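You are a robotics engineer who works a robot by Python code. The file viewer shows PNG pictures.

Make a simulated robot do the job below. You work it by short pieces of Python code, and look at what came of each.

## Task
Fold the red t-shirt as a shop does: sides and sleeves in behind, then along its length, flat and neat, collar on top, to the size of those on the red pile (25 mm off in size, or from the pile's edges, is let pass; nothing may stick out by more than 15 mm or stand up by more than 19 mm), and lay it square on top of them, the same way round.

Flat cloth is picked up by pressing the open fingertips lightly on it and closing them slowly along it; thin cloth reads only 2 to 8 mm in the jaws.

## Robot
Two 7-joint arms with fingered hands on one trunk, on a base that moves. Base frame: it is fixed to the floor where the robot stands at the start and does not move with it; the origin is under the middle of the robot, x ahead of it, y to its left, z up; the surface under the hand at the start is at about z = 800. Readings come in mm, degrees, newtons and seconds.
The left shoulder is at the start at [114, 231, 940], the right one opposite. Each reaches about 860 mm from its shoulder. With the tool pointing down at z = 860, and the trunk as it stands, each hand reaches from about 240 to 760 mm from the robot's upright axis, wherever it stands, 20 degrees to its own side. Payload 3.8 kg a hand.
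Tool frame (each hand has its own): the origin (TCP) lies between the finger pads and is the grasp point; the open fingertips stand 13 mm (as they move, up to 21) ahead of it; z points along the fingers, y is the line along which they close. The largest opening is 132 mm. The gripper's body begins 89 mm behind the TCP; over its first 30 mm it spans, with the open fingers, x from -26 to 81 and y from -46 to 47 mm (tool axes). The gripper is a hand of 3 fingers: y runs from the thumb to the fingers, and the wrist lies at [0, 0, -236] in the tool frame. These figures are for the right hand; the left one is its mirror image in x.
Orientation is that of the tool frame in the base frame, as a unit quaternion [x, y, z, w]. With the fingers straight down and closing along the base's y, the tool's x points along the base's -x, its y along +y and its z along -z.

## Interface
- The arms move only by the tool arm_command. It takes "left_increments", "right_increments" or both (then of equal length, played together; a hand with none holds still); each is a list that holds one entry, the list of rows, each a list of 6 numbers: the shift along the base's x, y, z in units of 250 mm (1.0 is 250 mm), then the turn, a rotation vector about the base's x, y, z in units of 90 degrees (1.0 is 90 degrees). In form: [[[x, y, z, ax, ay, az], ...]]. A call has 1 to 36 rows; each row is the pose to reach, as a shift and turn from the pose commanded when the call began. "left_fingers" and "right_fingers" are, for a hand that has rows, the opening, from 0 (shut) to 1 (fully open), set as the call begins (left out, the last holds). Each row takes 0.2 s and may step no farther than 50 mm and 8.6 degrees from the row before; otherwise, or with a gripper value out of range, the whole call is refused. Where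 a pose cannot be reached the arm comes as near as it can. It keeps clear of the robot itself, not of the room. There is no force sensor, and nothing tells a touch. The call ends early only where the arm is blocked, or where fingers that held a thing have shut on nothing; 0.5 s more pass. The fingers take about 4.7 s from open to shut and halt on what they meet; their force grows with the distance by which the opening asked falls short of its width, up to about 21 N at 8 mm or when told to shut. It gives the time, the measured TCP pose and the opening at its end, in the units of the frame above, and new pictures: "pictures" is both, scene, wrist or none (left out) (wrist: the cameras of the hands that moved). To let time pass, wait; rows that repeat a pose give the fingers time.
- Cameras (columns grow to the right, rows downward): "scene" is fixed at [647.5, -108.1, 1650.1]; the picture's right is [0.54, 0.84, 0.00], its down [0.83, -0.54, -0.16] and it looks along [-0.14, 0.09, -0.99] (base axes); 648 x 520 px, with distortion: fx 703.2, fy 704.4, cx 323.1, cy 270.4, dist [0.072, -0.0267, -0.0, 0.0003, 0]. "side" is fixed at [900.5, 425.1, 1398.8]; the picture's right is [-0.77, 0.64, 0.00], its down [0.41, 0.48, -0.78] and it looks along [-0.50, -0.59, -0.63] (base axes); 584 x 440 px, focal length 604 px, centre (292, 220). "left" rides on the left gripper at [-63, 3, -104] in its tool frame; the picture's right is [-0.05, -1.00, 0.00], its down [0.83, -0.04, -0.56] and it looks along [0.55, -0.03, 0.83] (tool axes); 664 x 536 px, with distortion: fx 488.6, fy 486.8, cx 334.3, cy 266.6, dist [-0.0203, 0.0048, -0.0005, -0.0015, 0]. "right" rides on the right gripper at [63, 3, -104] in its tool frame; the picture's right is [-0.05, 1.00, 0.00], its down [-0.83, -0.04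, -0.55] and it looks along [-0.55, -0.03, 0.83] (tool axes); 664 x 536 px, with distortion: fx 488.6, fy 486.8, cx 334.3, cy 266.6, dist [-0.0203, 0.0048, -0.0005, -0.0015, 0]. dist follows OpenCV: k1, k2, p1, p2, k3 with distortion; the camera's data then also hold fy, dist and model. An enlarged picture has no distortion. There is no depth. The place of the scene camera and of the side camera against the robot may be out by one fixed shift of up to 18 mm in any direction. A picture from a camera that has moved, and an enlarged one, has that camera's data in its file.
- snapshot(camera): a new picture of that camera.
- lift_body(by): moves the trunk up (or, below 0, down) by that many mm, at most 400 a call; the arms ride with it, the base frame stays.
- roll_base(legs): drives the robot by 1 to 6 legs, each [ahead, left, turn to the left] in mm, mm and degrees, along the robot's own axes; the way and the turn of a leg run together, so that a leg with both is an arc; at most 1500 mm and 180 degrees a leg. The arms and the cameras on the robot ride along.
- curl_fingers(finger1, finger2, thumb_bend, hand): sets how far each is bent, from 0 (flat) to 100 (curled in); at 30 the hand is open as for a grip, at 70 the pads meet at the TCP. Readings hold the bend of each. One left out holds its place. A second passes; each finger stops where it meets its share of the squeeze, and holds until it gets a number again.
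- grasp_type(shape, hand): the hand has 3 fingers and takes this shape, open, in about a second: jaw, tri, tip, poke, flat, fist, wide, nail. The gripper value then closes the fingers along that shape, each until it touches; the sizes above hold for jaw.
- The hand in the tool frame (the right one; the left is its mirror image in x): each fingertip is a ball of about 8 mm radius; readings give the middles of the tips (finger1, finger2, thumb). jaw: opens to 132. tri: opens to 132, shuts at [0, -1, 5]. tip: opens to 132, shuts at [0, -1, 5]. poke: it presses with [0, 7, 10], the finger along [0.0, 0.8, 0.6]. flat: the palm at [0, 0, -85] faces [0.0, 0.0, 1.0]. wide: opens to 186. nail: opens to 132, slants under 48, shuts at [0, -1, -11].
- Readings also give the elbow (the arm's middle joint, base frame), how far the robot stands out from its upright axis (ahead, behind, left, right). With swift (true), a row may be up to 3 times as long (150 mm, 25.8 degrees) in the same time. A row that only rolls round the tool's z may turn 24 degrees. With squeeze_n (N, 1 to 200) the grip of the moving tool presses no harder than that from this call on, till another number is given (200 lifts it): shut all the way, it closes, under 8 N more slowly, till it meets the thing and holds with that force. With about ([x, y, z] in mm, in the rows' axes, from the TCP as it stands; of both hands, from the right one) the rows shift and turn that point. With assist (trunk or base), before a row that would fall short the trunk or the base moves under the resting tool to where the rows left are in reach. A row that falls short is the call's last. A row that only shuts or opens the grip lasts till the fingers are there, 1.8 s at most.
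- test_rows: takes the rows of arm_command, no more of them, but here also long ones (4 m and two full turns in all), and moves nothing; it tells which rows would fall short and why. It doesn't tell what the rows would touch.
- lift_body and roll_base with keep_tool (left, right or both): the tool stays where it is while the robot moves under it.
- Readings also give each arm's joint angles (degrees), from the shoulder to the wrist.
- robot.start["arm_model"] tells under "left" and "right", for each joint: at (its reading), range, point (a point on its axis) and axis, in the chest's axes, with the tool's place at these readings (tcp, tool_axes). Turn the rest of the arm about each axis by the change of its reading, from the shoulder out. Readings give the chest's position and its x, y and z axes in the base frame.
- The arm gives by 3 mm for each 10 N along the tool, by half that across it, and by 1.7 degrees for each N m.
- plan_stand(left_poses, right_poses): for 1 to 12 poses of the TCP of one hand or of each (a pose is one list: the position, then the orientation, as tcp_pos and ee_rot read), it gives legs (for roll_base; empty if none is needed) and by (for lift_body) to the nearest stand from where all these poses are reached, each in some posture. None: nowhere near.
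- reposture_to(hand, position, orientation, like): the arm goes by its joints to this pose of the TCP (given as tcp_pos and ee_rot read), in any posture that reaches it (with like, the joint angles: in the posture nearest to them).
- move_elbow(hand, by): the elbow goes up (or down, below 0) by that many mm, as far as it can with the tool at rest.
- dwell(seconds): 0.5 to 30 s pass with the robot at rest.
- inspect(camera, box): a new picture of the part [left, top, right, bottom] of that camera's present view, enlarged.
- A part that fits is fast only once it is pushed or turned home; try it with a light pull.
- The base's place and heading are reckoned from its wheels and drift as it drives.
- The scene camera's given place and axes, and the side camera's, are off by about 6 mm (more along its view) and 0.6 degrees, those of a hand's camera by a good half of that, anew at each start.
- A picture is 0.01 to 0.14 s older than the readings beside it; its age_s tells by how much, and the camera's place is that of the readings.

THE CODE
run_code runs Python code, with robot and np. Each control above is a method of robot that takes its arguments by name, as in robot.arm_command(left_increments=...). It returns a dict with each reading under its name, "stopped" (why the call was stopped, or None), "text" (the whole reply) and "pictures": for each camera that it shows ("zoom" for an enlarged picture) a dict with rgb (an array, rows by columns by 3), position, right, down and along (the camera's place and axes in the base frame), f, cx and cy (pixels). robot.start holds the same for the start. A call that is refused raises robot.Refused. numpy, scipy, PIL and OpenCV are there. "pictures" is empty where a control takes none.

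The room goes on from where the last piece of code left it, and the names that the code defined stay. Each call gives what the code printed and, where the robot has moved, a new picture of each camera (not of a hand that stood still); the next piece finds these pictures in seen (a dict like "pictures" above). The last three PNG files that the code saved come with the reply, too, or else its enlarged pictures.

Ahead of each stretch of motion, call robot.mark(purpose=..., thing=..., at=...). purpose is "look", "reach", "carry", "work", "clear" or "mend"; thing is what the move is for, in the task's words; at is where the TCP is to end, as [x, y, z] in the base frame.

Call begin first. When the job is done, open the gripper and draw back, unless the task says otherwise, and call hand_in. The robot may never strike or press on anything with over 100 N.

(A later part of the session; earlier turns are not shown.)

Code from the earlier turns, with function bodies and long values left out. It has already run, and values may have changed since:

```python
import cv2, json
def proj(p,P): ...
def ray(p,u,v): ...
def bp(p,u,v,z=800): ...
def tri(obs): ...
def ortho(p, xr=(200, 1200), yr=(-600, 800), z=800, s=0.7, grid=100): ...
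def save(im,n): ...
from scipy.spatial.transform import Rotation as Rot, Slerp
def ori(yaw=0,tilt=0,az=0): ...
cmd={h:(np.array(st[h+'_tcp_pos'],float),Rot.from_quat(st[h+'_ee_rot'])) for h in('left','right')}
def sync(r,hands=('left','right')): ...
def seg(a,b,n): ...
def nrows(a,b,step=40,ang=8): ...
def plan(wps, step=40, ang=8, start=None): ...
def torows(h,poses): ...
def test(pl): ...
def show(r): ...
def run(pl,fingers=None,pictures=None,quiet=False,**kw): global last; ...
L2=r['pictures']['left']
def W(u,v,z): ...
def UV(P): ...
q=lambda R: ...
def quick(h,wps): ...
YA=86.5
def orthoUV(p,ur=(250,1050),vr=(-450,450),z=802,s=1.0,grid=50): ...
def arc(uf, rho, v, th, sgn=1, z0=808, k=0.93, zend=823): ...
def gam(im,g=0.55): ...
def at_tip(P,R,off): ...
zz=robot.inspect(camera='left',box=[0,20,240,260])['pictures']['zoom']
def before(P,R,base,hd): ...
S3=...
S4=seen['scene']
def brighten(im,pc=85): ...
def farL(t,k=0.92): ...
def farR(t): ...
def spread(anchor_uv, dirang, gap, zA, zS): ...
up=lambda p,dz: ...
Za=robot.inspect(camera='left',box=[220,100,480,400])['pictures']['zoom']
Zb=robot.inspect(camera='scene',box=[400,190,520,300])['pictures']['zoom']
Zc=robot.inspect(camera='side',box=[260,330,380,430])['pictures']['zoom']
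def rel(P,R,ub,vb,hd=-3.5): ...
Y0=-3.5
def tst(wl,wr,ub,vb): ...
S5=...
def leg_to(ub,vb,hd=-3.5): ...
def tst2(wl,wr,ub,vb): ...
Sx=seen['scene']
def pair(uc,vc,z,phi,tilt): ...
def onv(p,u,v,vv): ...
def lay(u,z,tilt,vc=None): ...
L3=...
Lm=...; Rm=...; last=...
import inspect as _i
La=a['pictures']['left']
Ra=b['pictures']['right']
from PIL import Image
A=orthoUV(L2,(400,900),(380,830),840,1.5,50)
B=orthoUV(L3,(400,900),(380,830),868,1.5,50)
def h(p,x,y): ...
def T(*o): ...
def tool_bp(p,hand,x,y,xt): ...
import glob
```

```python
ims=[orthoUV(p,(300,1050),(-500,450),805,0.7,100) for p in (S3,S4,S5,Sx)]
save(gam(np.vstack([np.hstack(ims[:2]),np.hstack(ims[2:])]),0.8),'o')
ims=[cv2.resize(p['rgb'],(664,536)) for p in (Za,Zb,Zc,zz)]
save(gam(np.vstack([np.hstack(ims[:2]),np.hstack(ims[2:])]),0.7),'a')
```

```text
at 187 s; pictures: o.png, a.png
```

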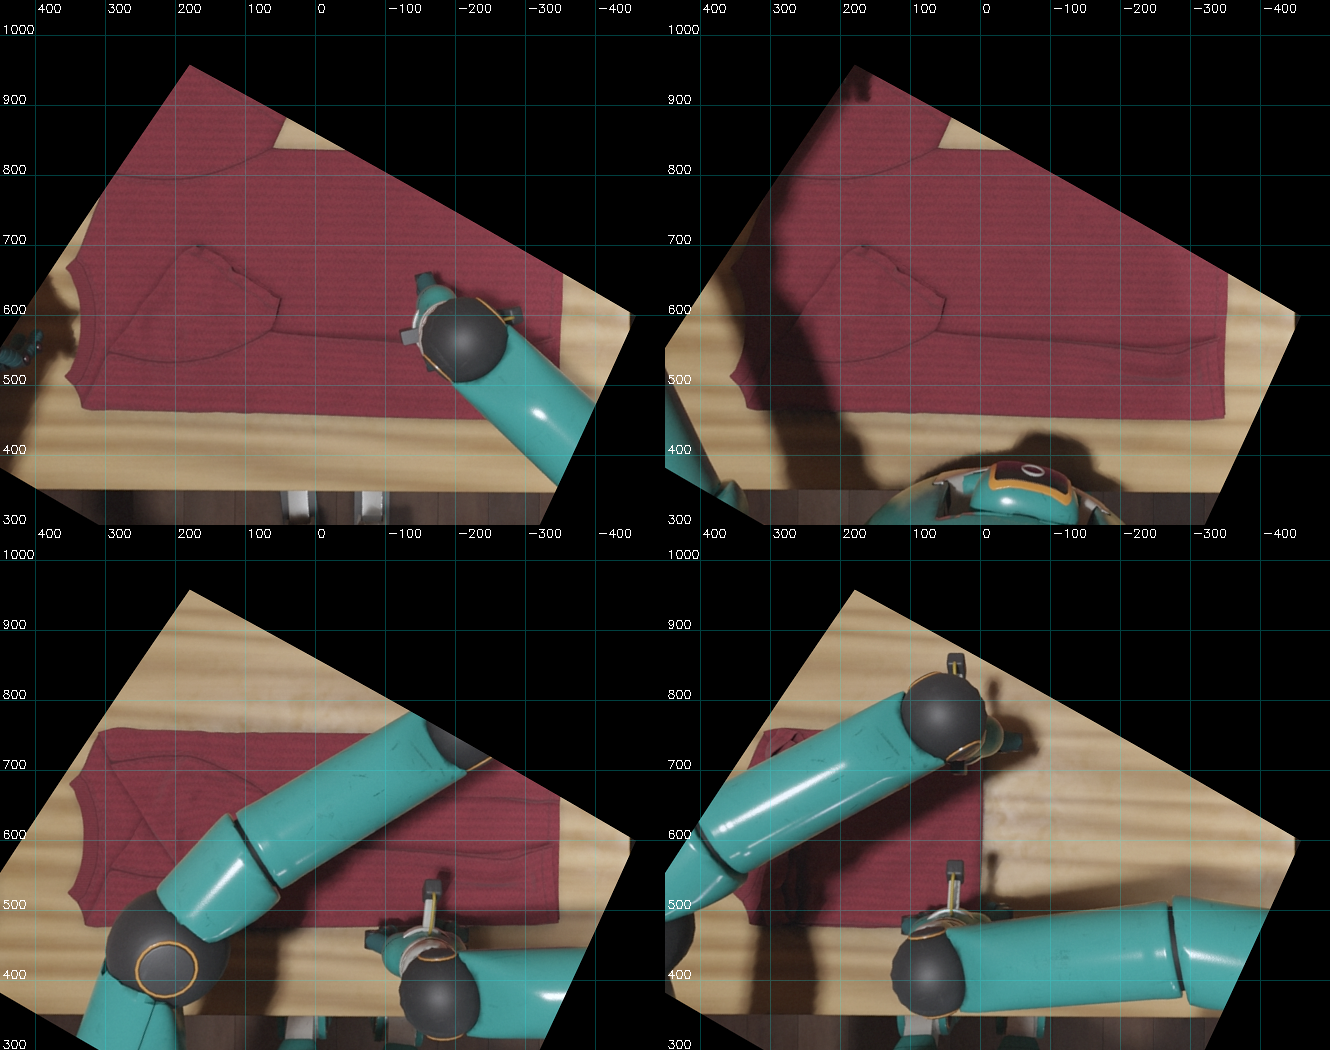

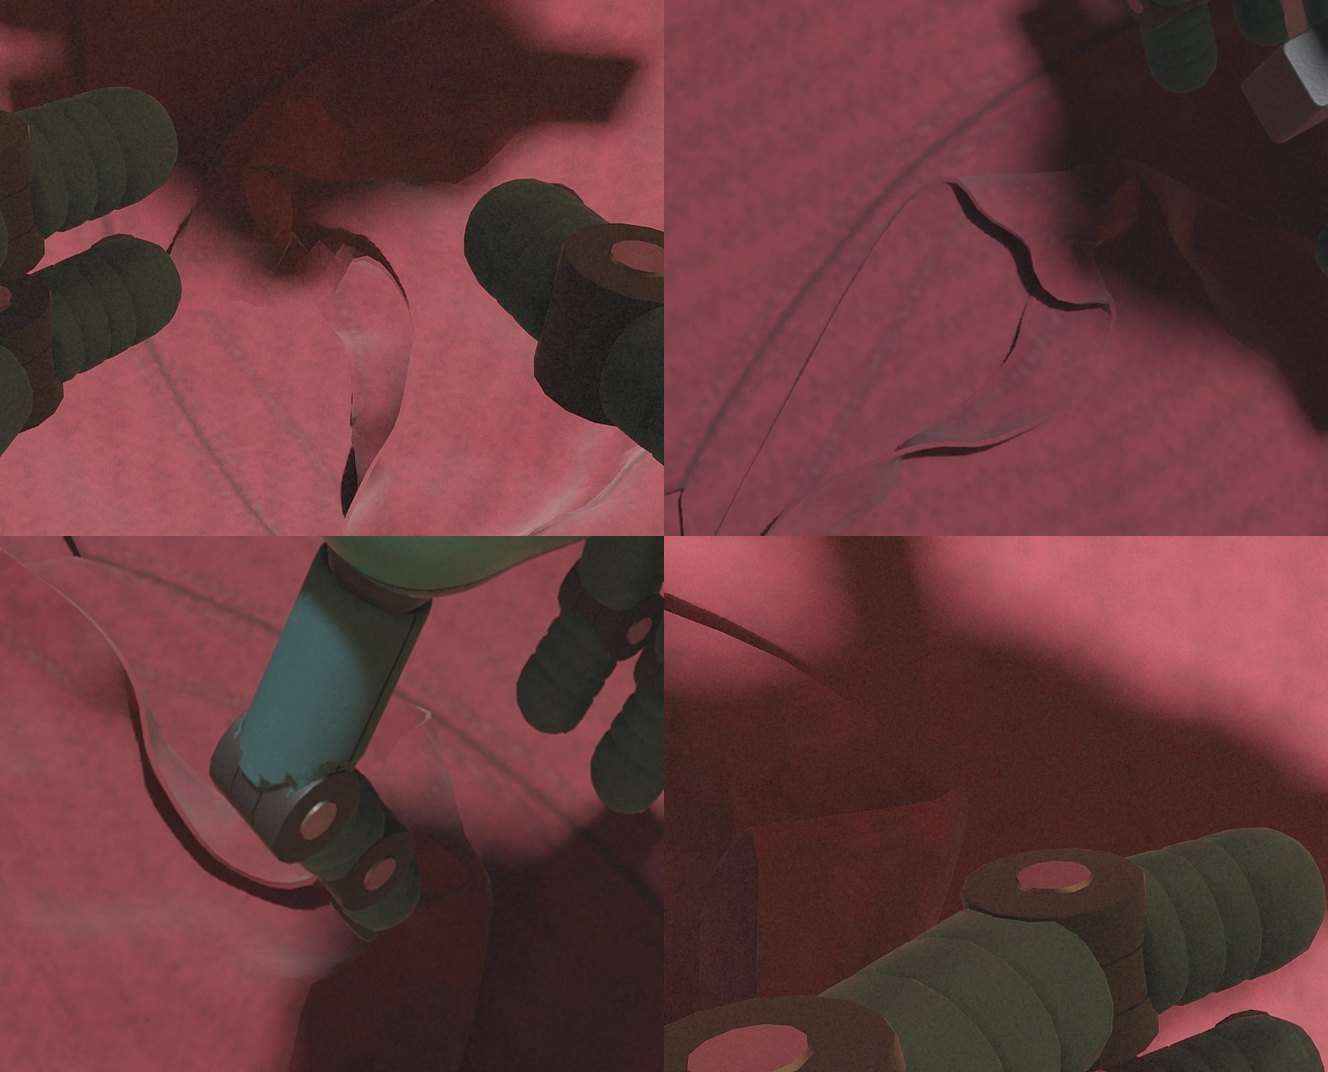

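```python
RL=ori(Y0,47,-93.5)
offL=np.array([0,43,5.])
def sL(u,v,z,R=None): return at_tip(W(u,v,z),R if R is not None else RL,offL)
pl=plan([{'left':sL(760,775,872),'step':25}])
full=plan([{'left':sL(760,775,872),'step':25},{'left':sL(760,760,847)},{'left':sL(760,670,852)},{'left':sL(830,670,858)},{'left':sL(830,680,900)}])
t=robot.test_rows(left_increments=torows('left',full['left'])); print(t['text'])
print(UV(sL(760,775,872)[0]), len(pl['left']))
```

```text
every row is in reach
left fingertips at the last pose, as now bent (base frame): [[881.0, 627.0, 901.0], [857.0, 628.0, 901.0], [866.0, 569.0, 965.0]]
[760.  749.3 906.9] 3
at 187 s; pictures: scene, side
```

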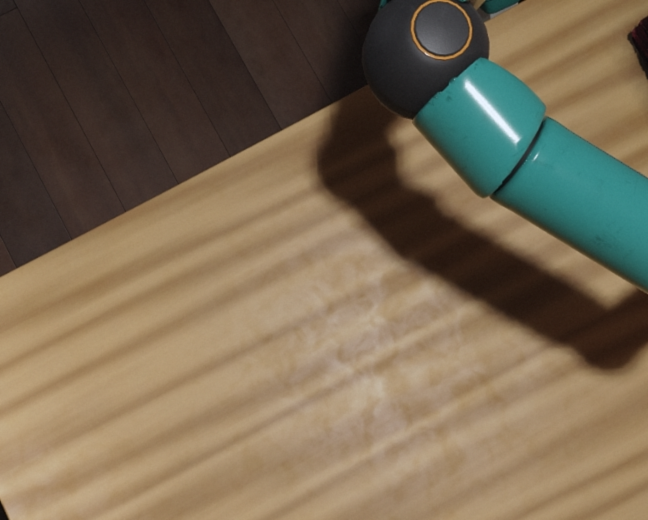

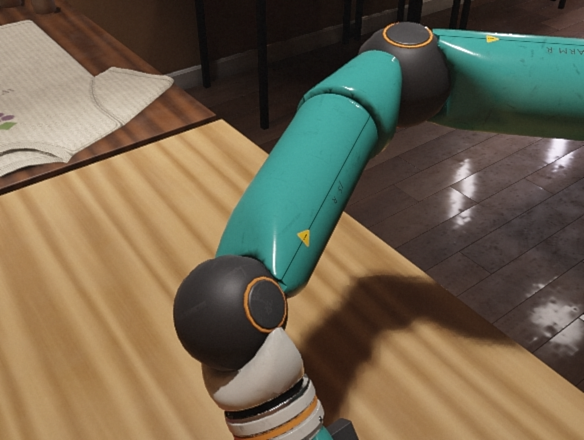

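```python
robot.mark(purpose='mend',thing='red t-shirt, left flap of the lower half',at=[float(x) for x in sL(760,690,852)[0]])
r=run(pl,pictures='wrist')
Lb=r['pictures']['left']; print(UV(Lb['position']))
def big(p,n,g=0.7): Image.fromarray(gam(p['rgb'],g)).resize((1328,1072),Image.LANCZOS).save(n+'.png')
def tips(r,hand):
    P=np.array(r[hand+'_tcp_pos']);R=Rot.from_quat(r[hand+'_ee_rot'])
    return [UV(P+R.apply(t)) for t in r[hand+'_fingertips']]
print(tips(r,'left')); big(Lb,'a')
```

```text
t 188.2 stopped None
left [803.6, 701.5, 907.1] cmd [804.3 701.5 906.9] dR 0.1 gap 70.3 q [96.7, 67.7, -88.6, 80.5, -32.8, 54.1, -81.2] elb [568.1, 1019.1, 1156.0]
right [765.0, 354.6, 925.1] cmd [765.6 354.6 924.3] dR 0.1 gap 59.2 q [86.9, 73.6, -69.4, 84.4, -50.3, 65.1, -70.3] elb [477.9, 96.0, 1141.9]
base [226.8, 592.3, -3.9] chest [249.9, 590.2, 1133.9]
[823.3 827.3 974.5]
[array([771. , 774.7, 872.2]), array([747.6, 775.3, 872.4]), array([759. , 716. , 936.4])]
at 188 s; pictures: scene, left, side, a.png
```

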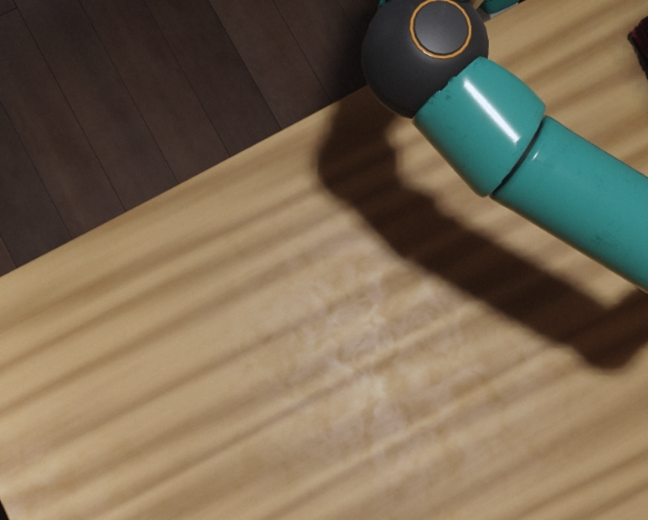

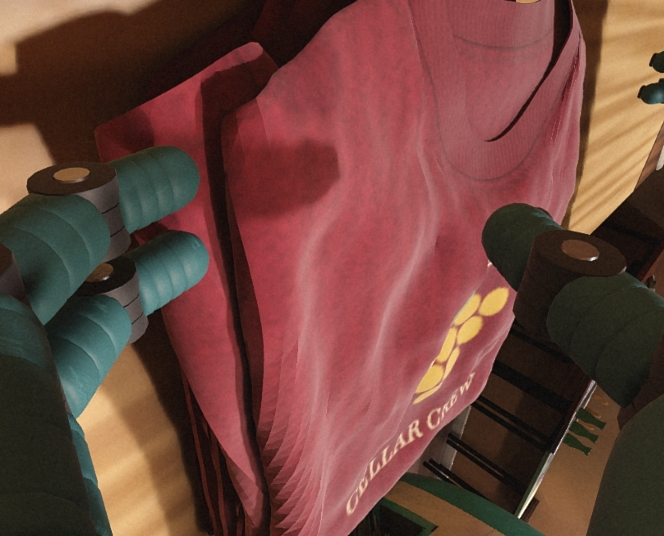

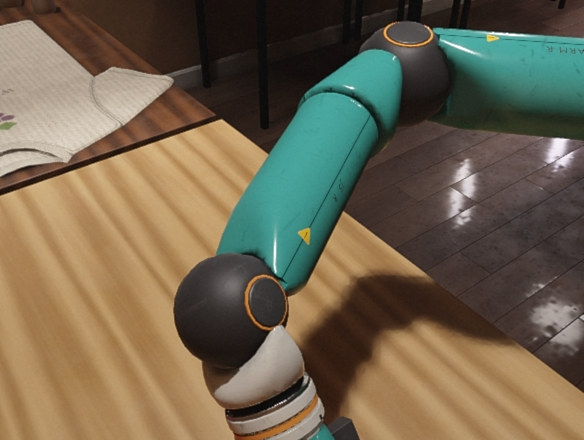

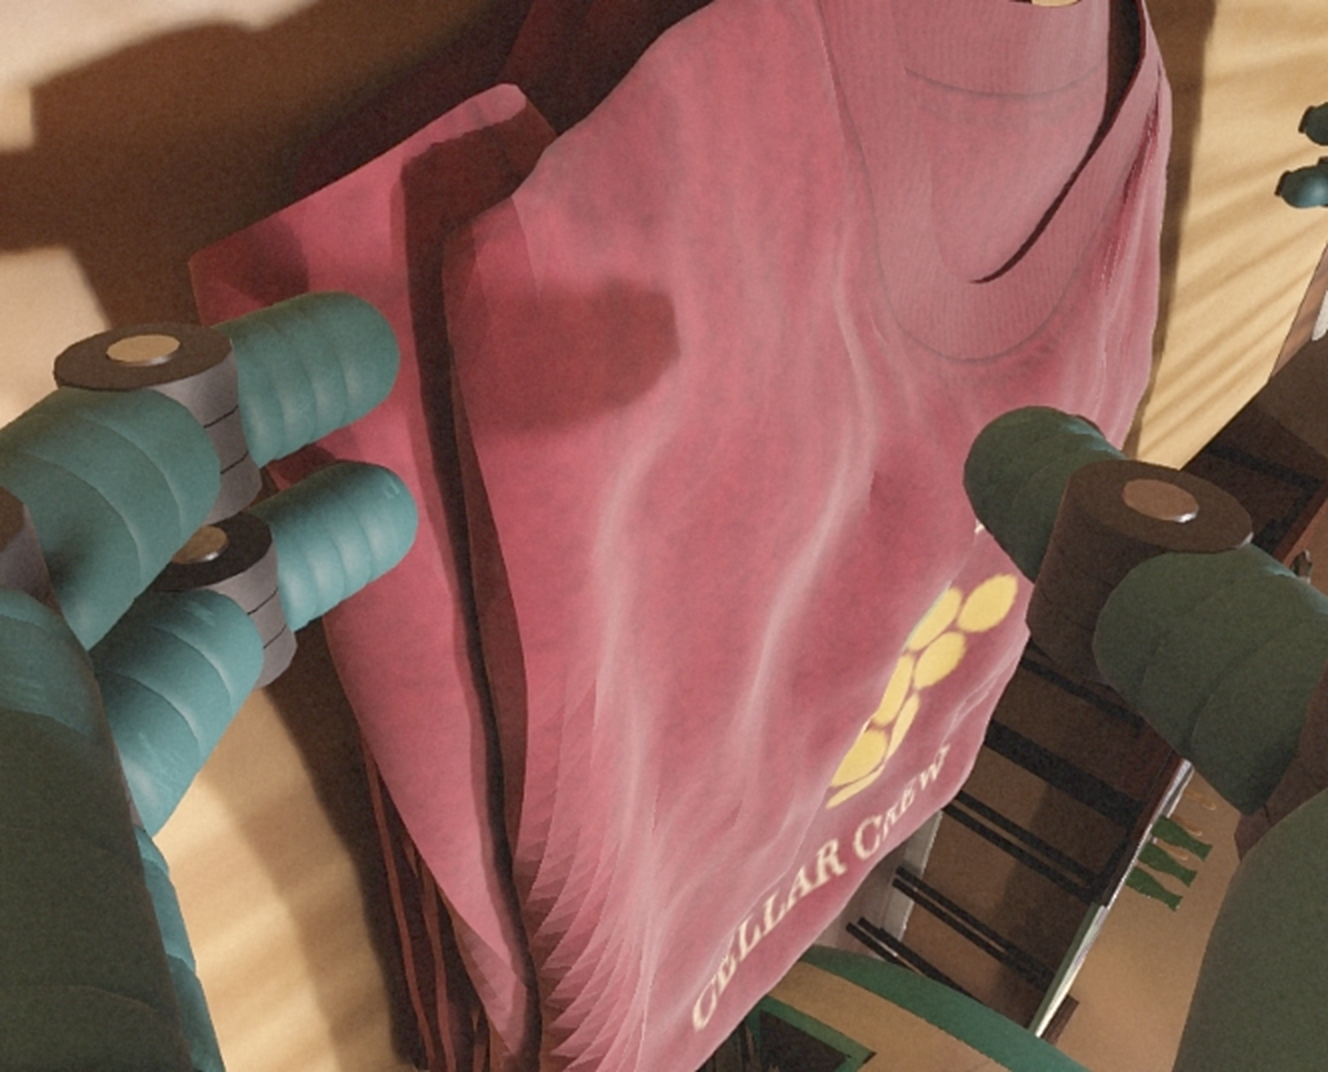

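```python
print('hem corner',T((La,542,131),(Lb,191,260)))
print('flap tip',T((La,783,33),(Lb,510,85)))
print('flap tip2',T((La,793,41),(Lb,519,89)))
print('collar corner',T((La,704,133),(Lb,446,240)))
print('collar notch',T((La,753,103),(Lb,510,198)))
print('neck',T((La,1233,282),(Lb,972,281)))
print('C',T((La,828,930),(Lb,700,1030)))
for z in (820,830,840): print(z,UV(bp(*h(Lb,298,180),z)),UV(bp(*h(Lb,510,50),z)))
Image.fromarray(gam(Lb['rgb'],0.4)[0:200,60:360]).resize((1200,800),Image.BICUBIC).save('a.png')
```

```text
hem corner (array([779.4, 774.1, 842.9]), array([1.4, 1.4]))
flap tip (array([797.2, 723. , 846.5]), array([0.7, 0.7]))
flap tip2 (array([795.3, 717.3, 841.6]), array([0.5, 0.5]))
collar corner (array([782.3, 748.8, 863.8]), array([1., 1.]))
collar notch (array([788.4, 742.3, 869.9]), array([1.1, 1.1]))
neck (array([735. , 569.3, 858.2]), array([0.3, 0.3]))
C (array([508. , 679.8, 873.7]), array([0.5, 0.5]))
820 [780.4 746.6 820. ] [797.  701.5 820. ]
830 [783.2 751.8 830. ] [798.7 709.7 830. ]
840 [785.9 757.1 840. ] [800.4 717.8 840. ]
at 188 s; pictures: a.png
```

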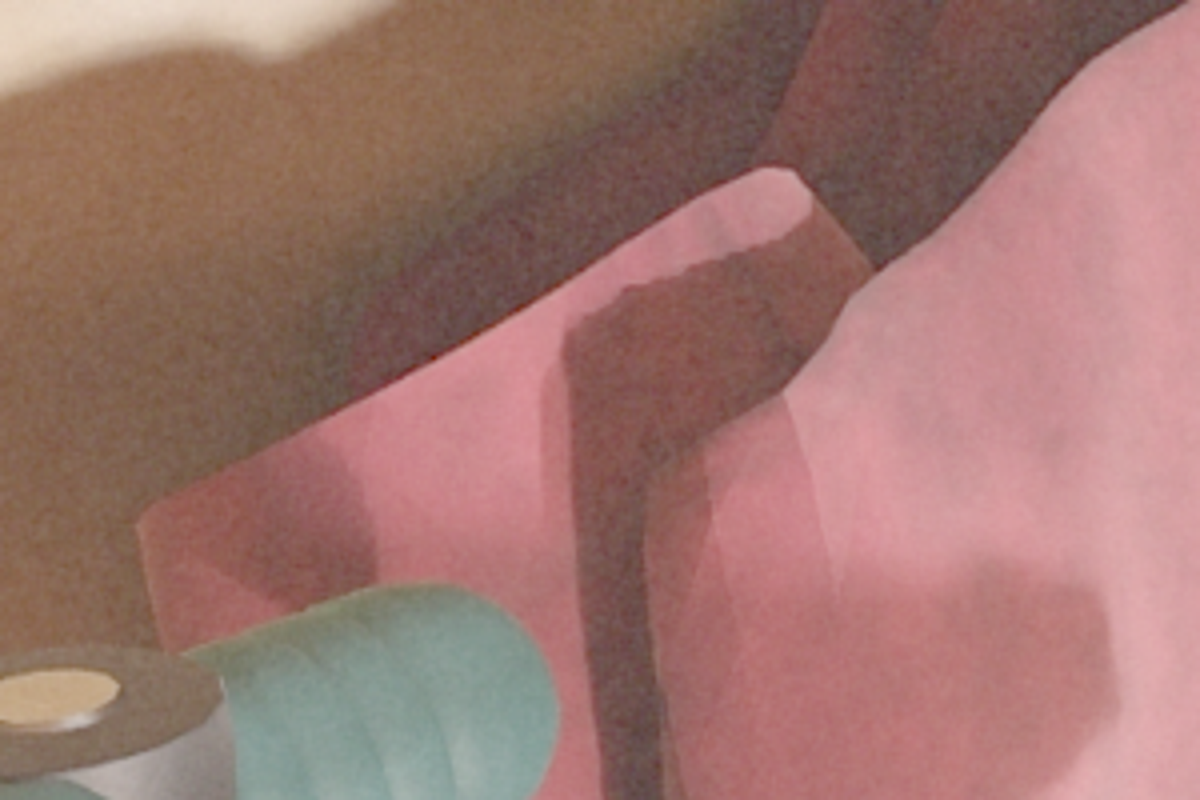

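```python
pl=plan([{'left':sL(760,762,851),'n':2},{'left':sL(760,753,847),'n':2},{'left':sL(760,722,847.5),'n':4}])
r=run(pl,pictures='wrist')
Lc=r['pictures']['left']; print(tips(r,'left')); big(Lc,'a',0.6)
```

```text
t 190.2 stopped None
left [801.2, 648.5, 883.5] cmd [801.1 648.6 882.4] dR 0.2 gap 71.0 q [97.4, 61.3, -91.1, 80.6, -33.8, 47.6, -78.5] elb [586.9, 989.9, 1146.0]
right [765.1, 354.9, 924.6] cmd [765.6 354.6 924.3] dR 0.1 gap 59.2 q [86.8, 73.5, -69.5, 84.3, -50.3, 65.1, -70.4] elb [477.9, 96.0, 1141.9]
base [226.8, 592.3, -3.9] chest [249.8, 590.5, 1134.2]
[array([771.9, 721.7, 848.7]), array([747.8, 721. , 847.9]), array([759.7, 662.9, 912.7])]
at 190 s; pictures: scene, left, side, a.png
```

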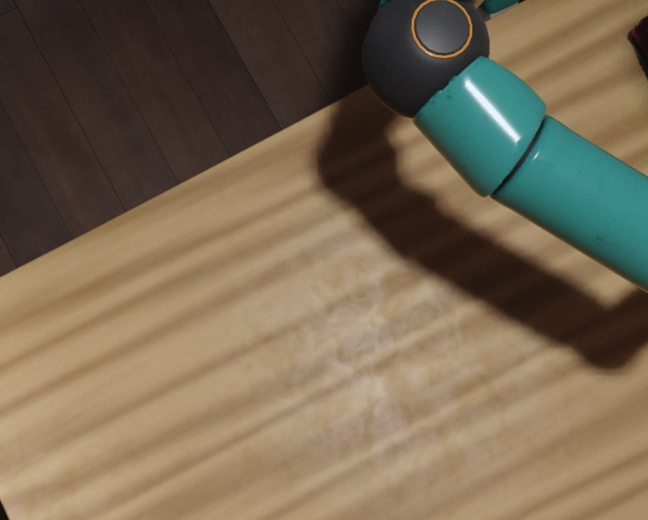

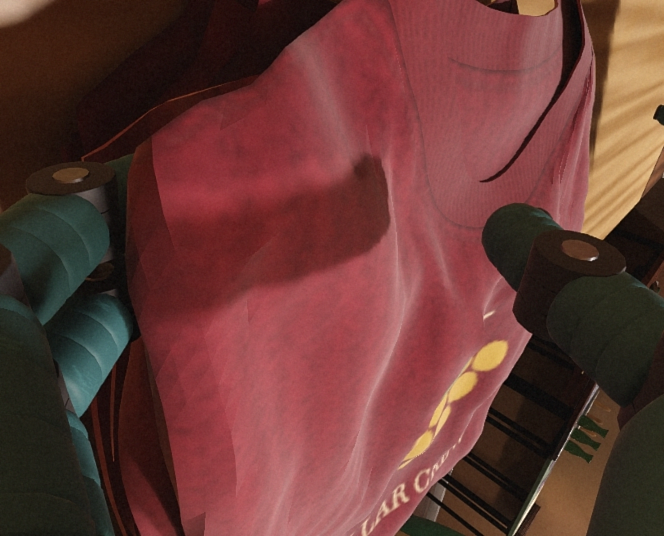

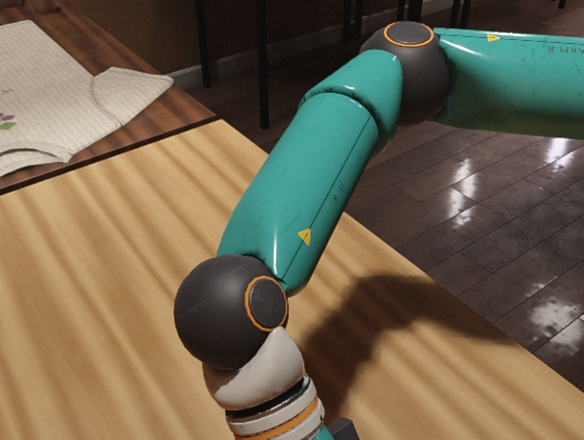

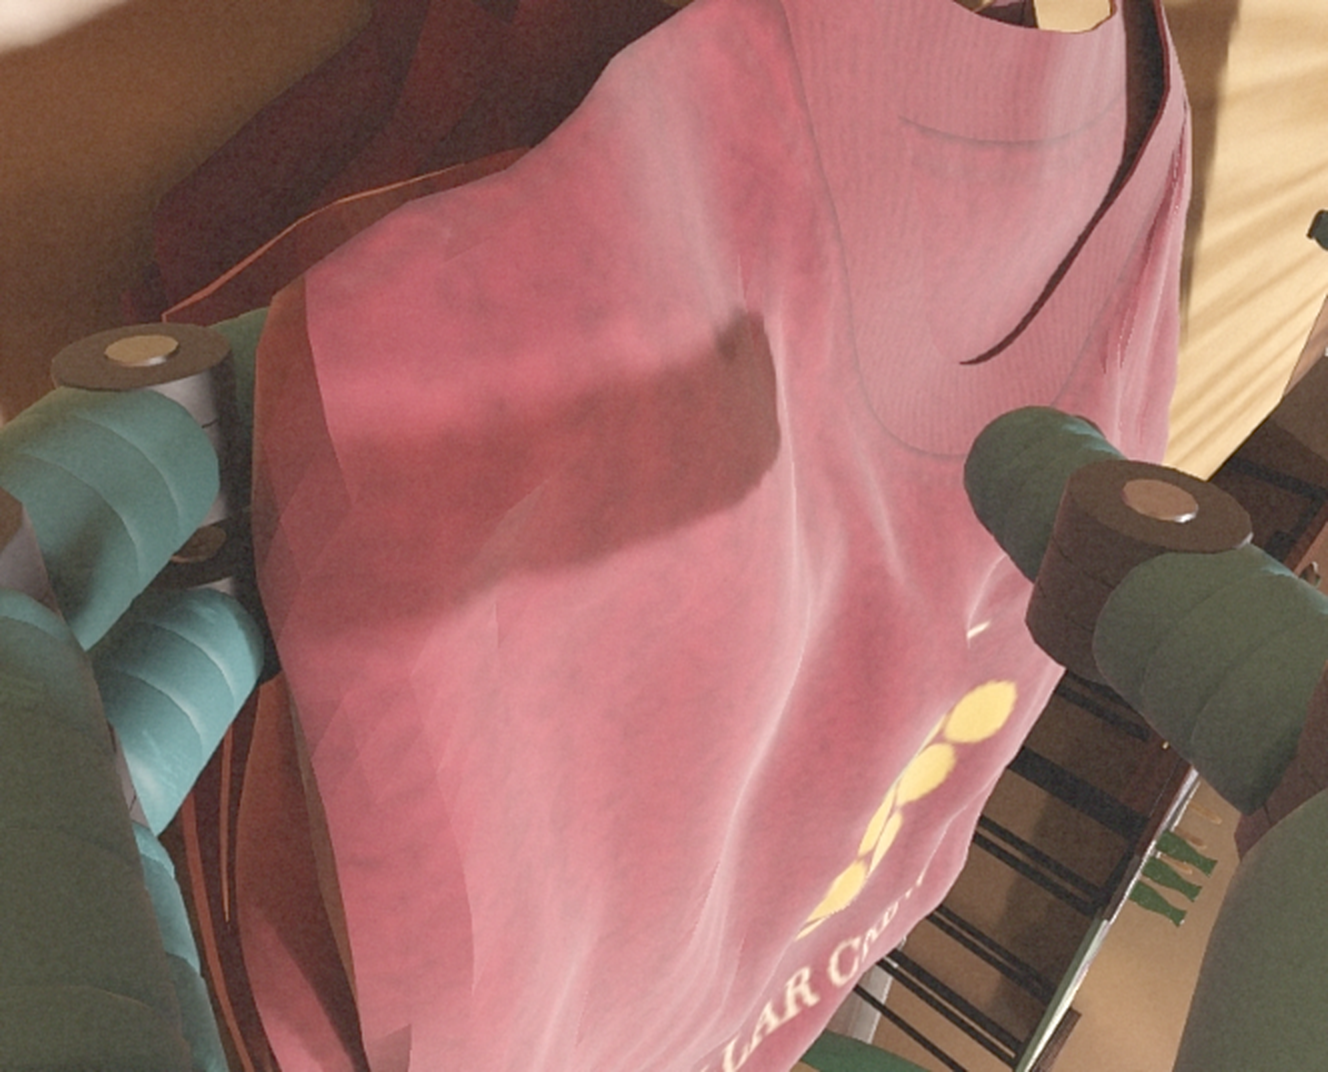

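```python
for nm,(x,y),zs in [('hem corner',(165,320),(838,843,848)),('flap mid',(310,215),(843,850,856)),('flap end',(530,150),(843,850,856)),('pile corner',(157,205),(825,830,835)),('hem edge near',(240,880),(840,845)),('hem edge near2',(262,690),(840,845)),('collar corner',(272,300),(865,872,880)),('neck',(960,362),(858,862))]:
    print(nm,[UV(bp(*h(Lc,x,y),z)) for z in zs])
zz_=robot.inspect(camera='left',box=[40,0,340,240])['pictures']['zoom']
save(gam(zz_['rgb'],0.4),'a'); print(zz_['rgb'].shape)
Rb=robot.snapshot(camera='right')['pictures']['right']; big(Rb,'b',0.55)
```

```text
hem corner [array([780.2, 734.5, 838. ]), array([782.1, 736.3, 843. ]), array([784.1, 738.1, 848. ])]
flap mid [array([790.2, 717.5, 843. ]), array([792.5, 721.2, 850. ]), array([794.4, 724.4, 856. ])]
flap end [array([793.3, 684.1, 843. ]), array([795.3, 689.9, 850. ]), array([797., 695., 856.])]
pile corner [array([789.2, 727.6, 825. ]), array([790.6, 729.5, 830. ]), array([792. , 731.3, 835. ])]
hem edge near [array([690.4, 745.1, 840. ]), array([696.4, 746.4, 845. ])]
hem edge near2 [array([724.3, 734.7, 840. ]), array([728.8, 736.5, 845. ])]
collar corner [array([790.2, 734.2, 865. ]), array([793. , 737.5, 872. ]), array([796.2, 741.2, 880. ])]
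neck [array([733. , 566.3, 858. ]), array([736.9, 575.2, 862. ])]
(536, 664, 3)
at 190 s; pictures: a.png, b.png
```

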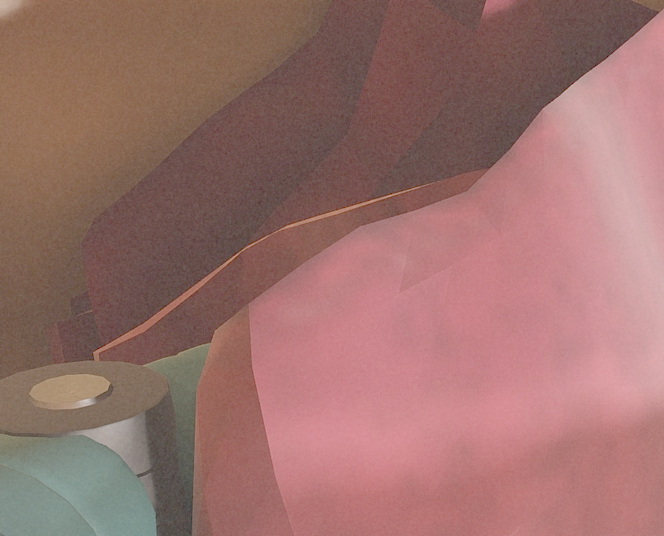

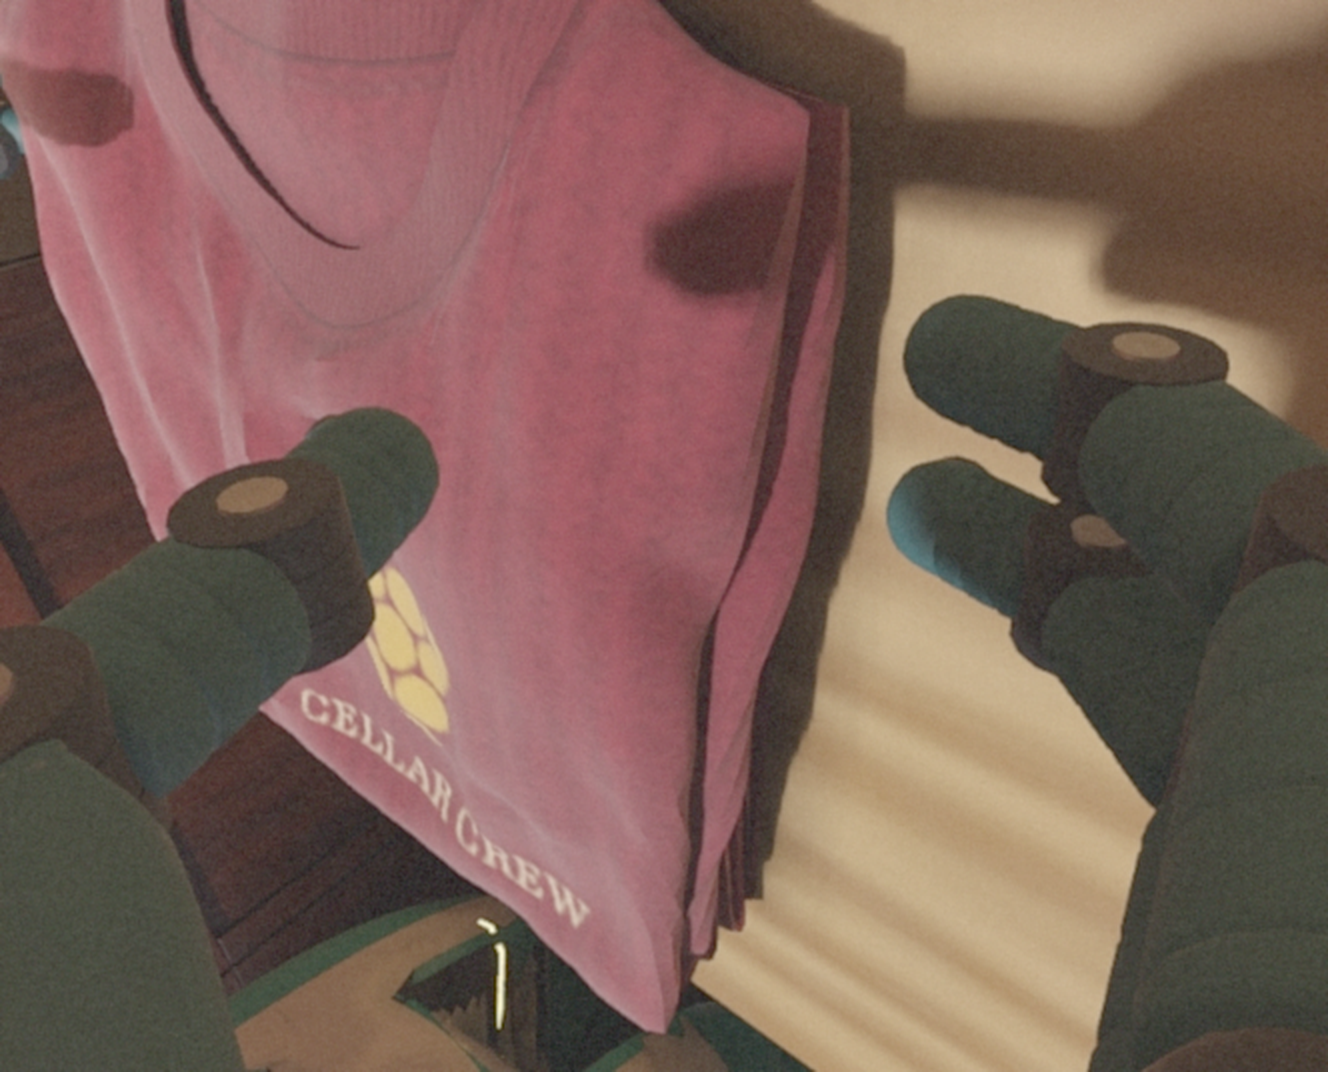

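```python
robot.mark(purpose='mend',thing='red pile, far left corner',at=[float(x) for x in sL(760,752,847)[0]])
pl=plan([{'left':sL(760,752,847),'n':4}])
r=run(pl,pictures='wrist')
Ld=r['pictures']['left']; print(tips(r,'left')); big(Ld,'a',0.5)
```

```text
t 191.6 stopped None
left [802.3, 678.3, 882.8] cmd [802.9 678.6 881.9] dR 0.1 gap 70.7 q [95.5, 64.2, -89.7, 80.1, -33.2, 50.3, -81.3] elb [577.2, 1006.0, 1144.1]
right [765.1, 354.7, 924.8] cmd [765.6 354.6 924.3] dR 0.1 gap 59.2 q [86.8, 73.5, -69.5, 84.3, -50.3, 65.1, -70.4] elb [477.9, 96.0, 1141.9]
base [226.8, 592.3, -3.9] chest [249.9, 590.4, 1134.2]
[array([771.1, 751.5, 847.9]), array([747. , 750.7, 847.2]), array([759.1, 692.8, 912.1])]
at 192 s; pictures: scene, left, side, a.png
```

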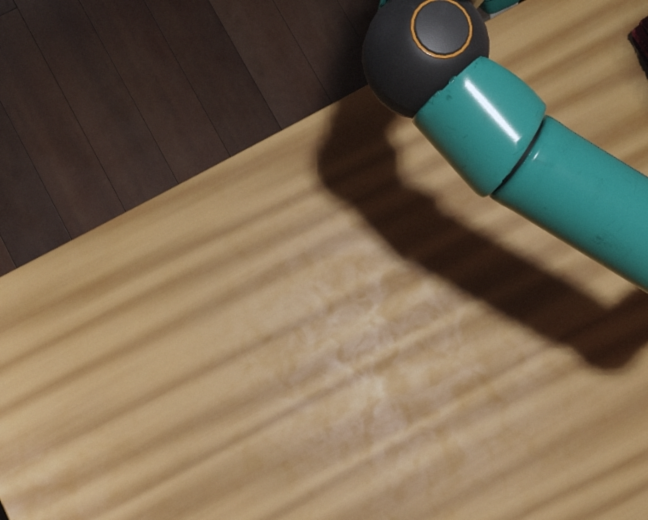

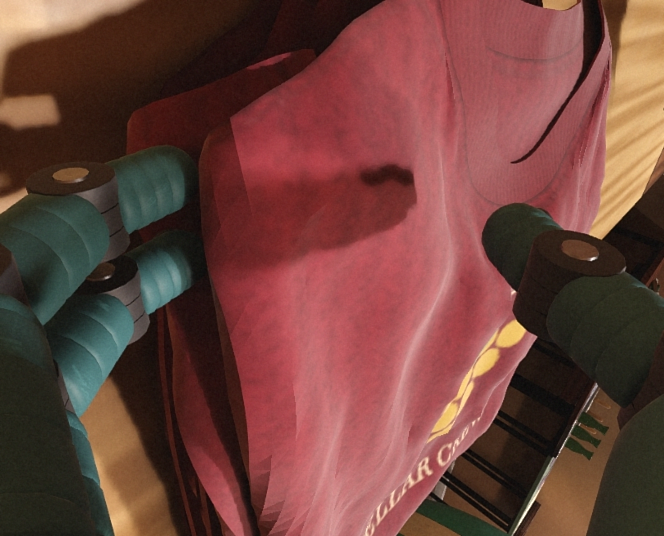

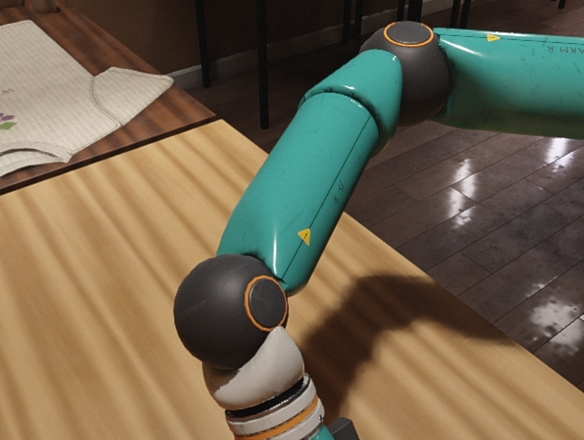

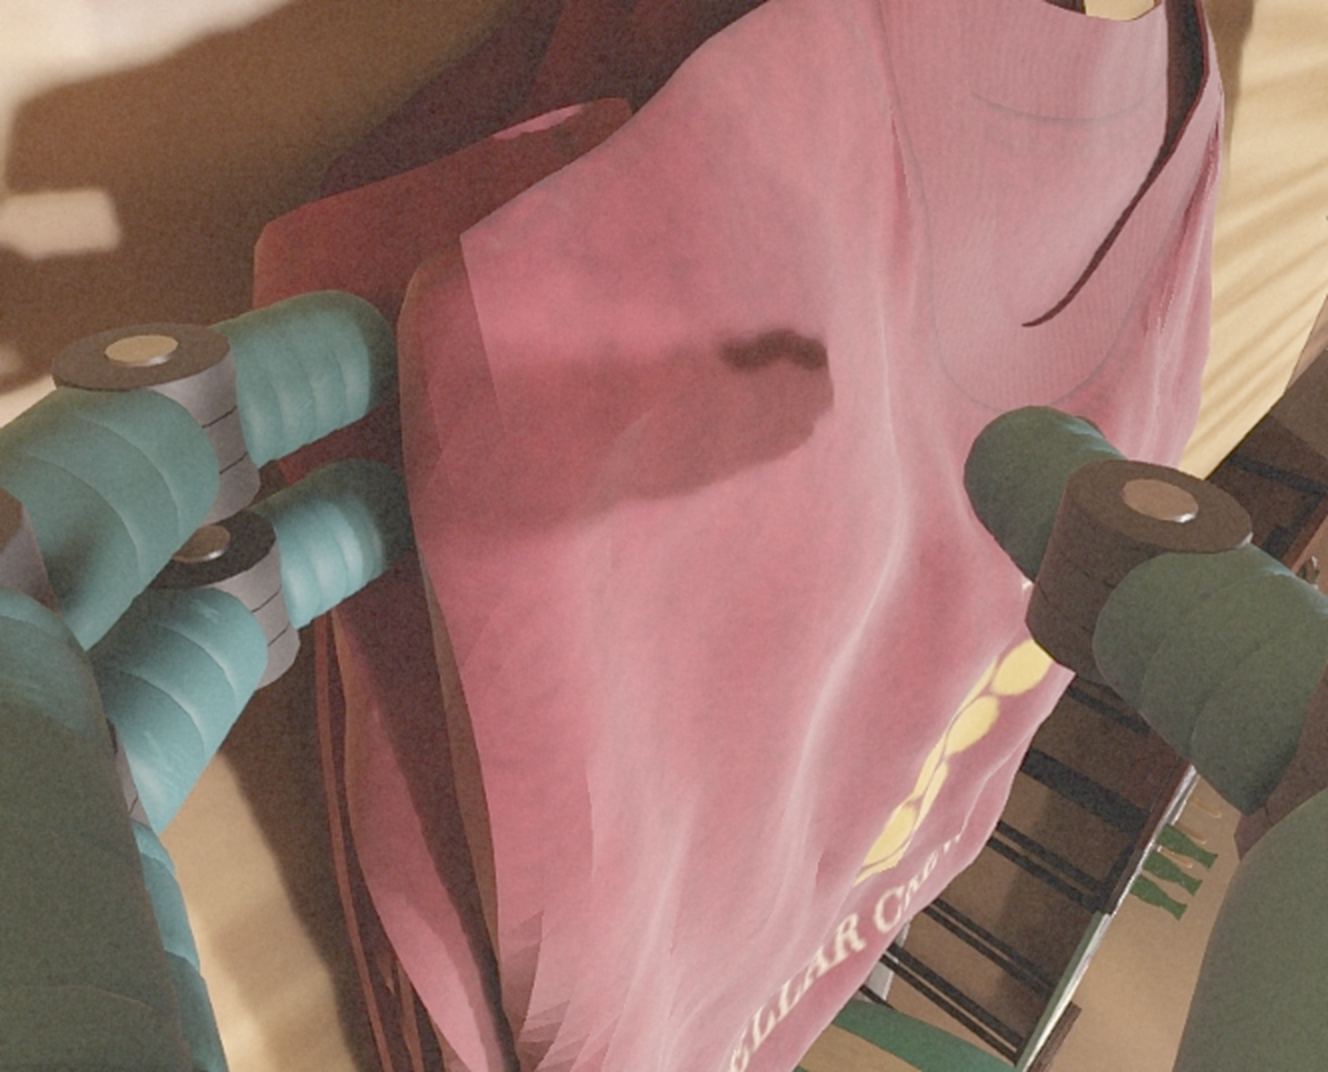

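```python
for nm,(x,y),zs in [('hem corner',(262,228),(838,843,848)),('flap tip',(626,100),(843,847,852)),('pile corner',(325,185),(825,830,835)),('pile collar base',(545,60),(830,835)),('hem edge near',(350,780),(840,845)),('hem edge near2',(338,630),(840,845)),('hem near3',(375,910),(840,845)),('pile edge',(330,760),(825,830)),('collar corner',(410,280),(860,865,872)),('neck',(1022,325),(858,862))]:
    print(nm,[UV(bp(*h(Ld,x,y),z)) for z in zs])
print(T((Lc,157,205),(Ld,325,185)))
zz_=robot.inspect(camera='left',box=[100,0,360,210])['pictures']['zoom']
save(cv2.resize(gam(zz_['rgb'],0.4),None,fx=1.6,fy=1.6),'a')
Rb=robot.snapshot(camera='right')['pictures']['right']; big(Rb,'b',0.55)
```

```text
hem corner [array([787.6, 750.9, 838. ]), array([789.2, 753.3, 843. ]), array([790.8, 755.7, 848. ])]
flap tip [array([797.3, 695.7, 843. ]), array([798.2, 699.7, 847. ]), array([799.5, 704.8, 852. ])]
pile corner [array([787.4, 734.9, 825. ]), array([788.9, 737.7, 830. ]), array([790.3, 740.4, 835. ])]
pile collar base [array([801.2, 699.7, 830. ]), array([802.1, 704. , 835. ])]
hem edge near [array([697.1, 754. , 840. ]), array([702.9, 756.3, 845. ])]
hem edge near2 [array([727.9, 751.4, 840. ]), array([732.2, 753.8, 845. ])]
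hem near3 [array([661.9, 754.1, 840. ]), array([669.2, 756.4, 845. ])]
pile edge [array([687.6, 750.1, 825. ]), array([693. , 752.3, 830. ])]
collar corner [array([786.1, 745.8, 860. ]), array([788.1, 749. , 865. ]), array([791. , 753.5, 872. ])]
neck [array([733.5, 563.7, 858. ]), array([737.4, 574.1, 862. ])]
(array([776.7, 712.4, 784.1]), array([1., 1.]))
at 192 s; pictures: a.png, b.png
```

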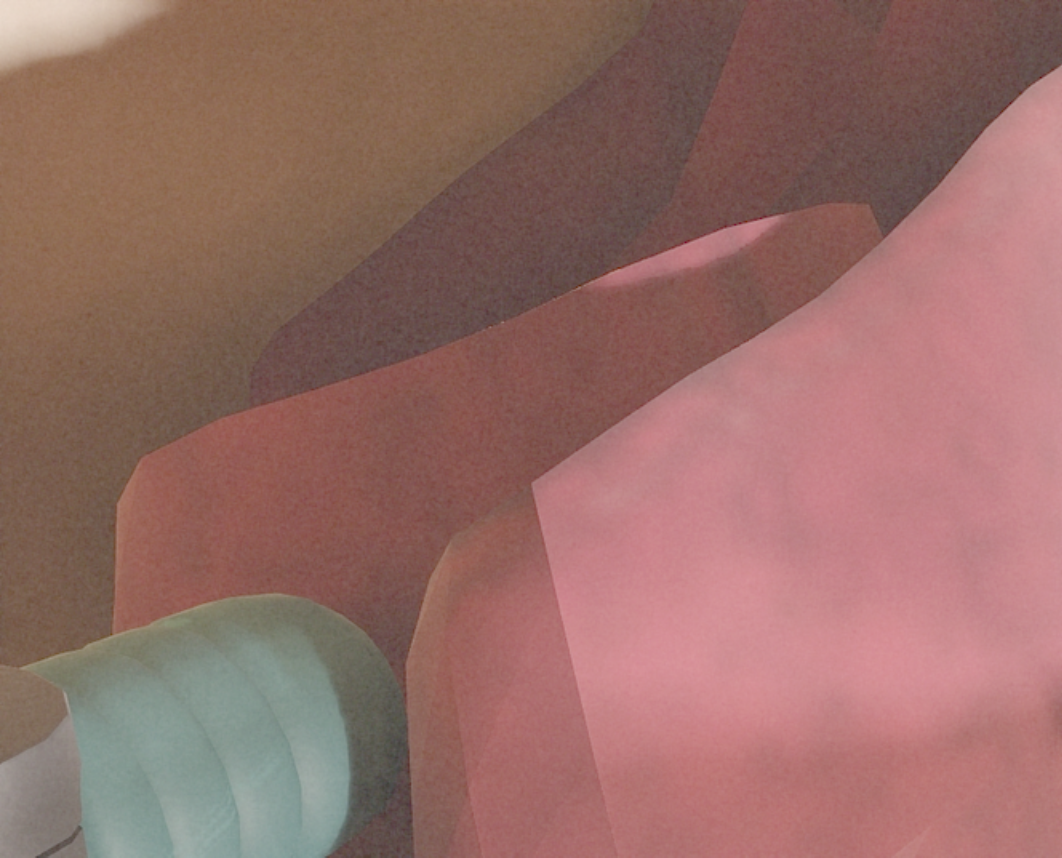

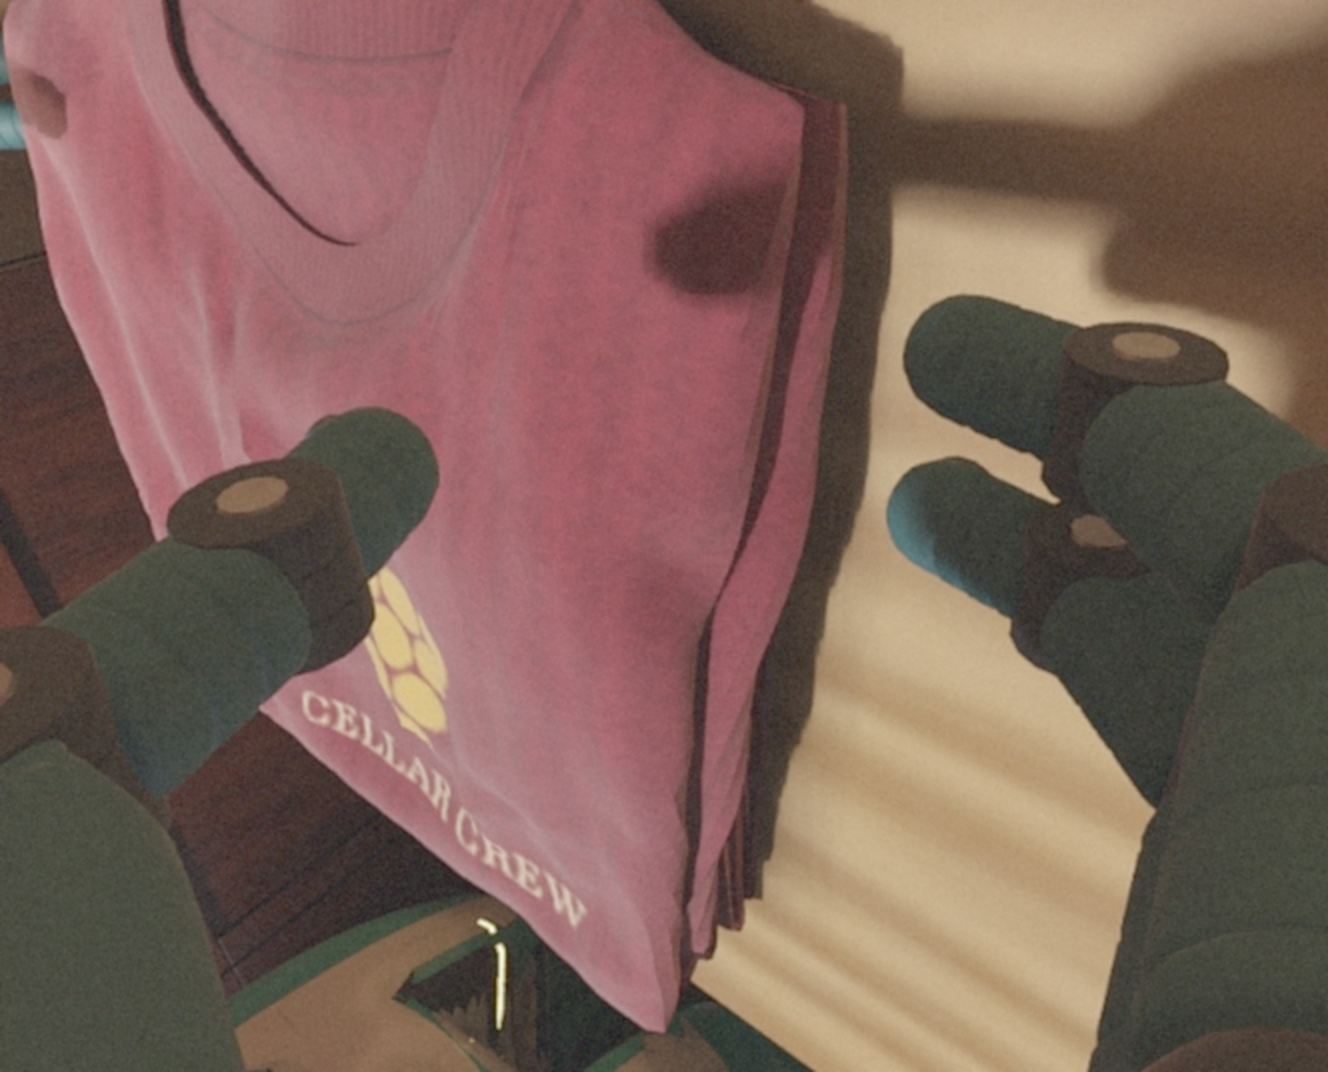

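```python
RV=ori(YA,0,0)
wps=[{'left':sL(760,772,862),'right':up(cmd['right'],8),'n':2},
     {'left':(W(740,765,945),ori(10,35,-93.5)),'right':(W(725,425,945),ori(165,32,86.5))},
     {'left':(W(606,703,930),RV),'right':(W(596,507,930),RV),'step':30}]
pl=plan(wps)
print(len(pl['left']))
t=robot.test_rows(left_increments=torows('left',pl['left']),right_increments=torows('right',pl['right'])); print(t['text'])
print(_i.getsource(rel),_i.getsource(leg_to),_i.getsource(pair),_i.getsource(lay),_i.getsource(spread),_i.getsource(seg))
print(robot.start['arm_model']['left'] if False else [(j['range']) for j in robot.start['arm_model']['left']['joints']] if 'joints' in robot.start['arm_model']['left'] else robot.start['arm_model']['left'])
```

```text
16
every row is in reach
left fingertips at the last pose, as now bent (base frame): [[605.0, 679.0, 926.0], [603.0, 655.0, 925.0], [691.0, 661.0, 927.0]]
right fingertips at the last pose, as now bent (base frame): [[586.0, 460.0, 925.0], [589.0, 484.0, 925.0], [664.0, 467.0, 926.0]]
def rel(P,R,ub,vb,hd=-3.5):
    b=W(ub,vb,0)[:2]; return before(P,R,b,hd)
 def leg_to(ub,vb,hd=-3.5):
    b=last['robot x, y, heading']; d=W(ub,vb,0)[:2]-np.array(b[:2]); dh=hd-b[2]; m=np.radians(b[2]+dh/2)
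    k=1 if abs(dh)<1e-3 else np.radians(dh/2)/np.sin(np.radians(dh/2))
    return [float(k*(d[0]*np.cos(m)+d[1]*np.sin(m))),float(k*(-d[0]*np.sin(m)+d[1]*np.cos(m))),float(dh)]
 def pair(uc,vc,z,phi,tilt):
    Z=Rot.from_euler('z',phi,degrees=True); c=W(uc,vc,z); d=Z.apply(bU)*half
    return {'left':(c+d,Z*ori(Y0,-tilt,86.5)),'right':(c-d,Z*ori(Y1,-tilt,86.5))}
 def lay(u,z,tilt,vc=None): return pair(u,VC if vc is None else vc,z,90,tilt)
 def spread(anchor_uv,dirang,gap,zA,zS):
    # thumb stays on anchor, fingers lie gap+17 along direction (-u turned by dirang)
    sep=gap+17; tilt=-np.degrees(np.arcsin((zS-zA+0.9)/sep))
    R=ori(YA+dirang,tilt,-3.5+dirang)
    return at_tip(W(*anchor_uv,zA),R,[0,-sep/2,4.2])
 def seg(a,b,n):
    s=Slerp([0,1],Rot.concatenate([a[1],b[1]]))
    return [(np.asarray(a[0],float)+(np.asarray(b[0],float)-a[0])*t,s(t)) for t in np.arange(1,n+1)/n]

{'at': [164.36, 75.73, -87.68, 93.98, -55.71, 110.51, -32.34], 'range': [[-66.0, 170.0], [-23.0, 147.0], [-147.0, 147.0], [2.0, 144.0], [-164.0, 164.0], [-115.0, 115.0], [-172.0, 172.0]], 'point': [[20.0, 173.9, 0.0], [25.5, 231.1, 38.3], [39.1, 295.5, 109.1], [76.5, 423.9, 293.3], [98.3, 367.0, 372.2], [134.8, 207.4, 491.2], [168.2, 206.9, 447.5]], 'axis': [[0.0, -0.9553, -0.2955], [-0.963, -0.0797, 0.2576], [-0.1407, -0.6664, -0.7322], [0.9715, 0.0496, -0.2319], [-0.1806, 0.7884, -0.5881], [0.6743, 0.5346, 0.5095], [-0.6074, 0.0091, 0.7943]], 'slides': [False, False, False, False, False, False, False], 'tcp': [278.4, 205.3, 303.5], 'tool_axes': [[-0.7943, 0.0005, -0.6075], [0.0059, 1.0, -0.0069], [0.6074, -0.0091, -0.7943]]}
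at 192 s; pictures: scene, side
```

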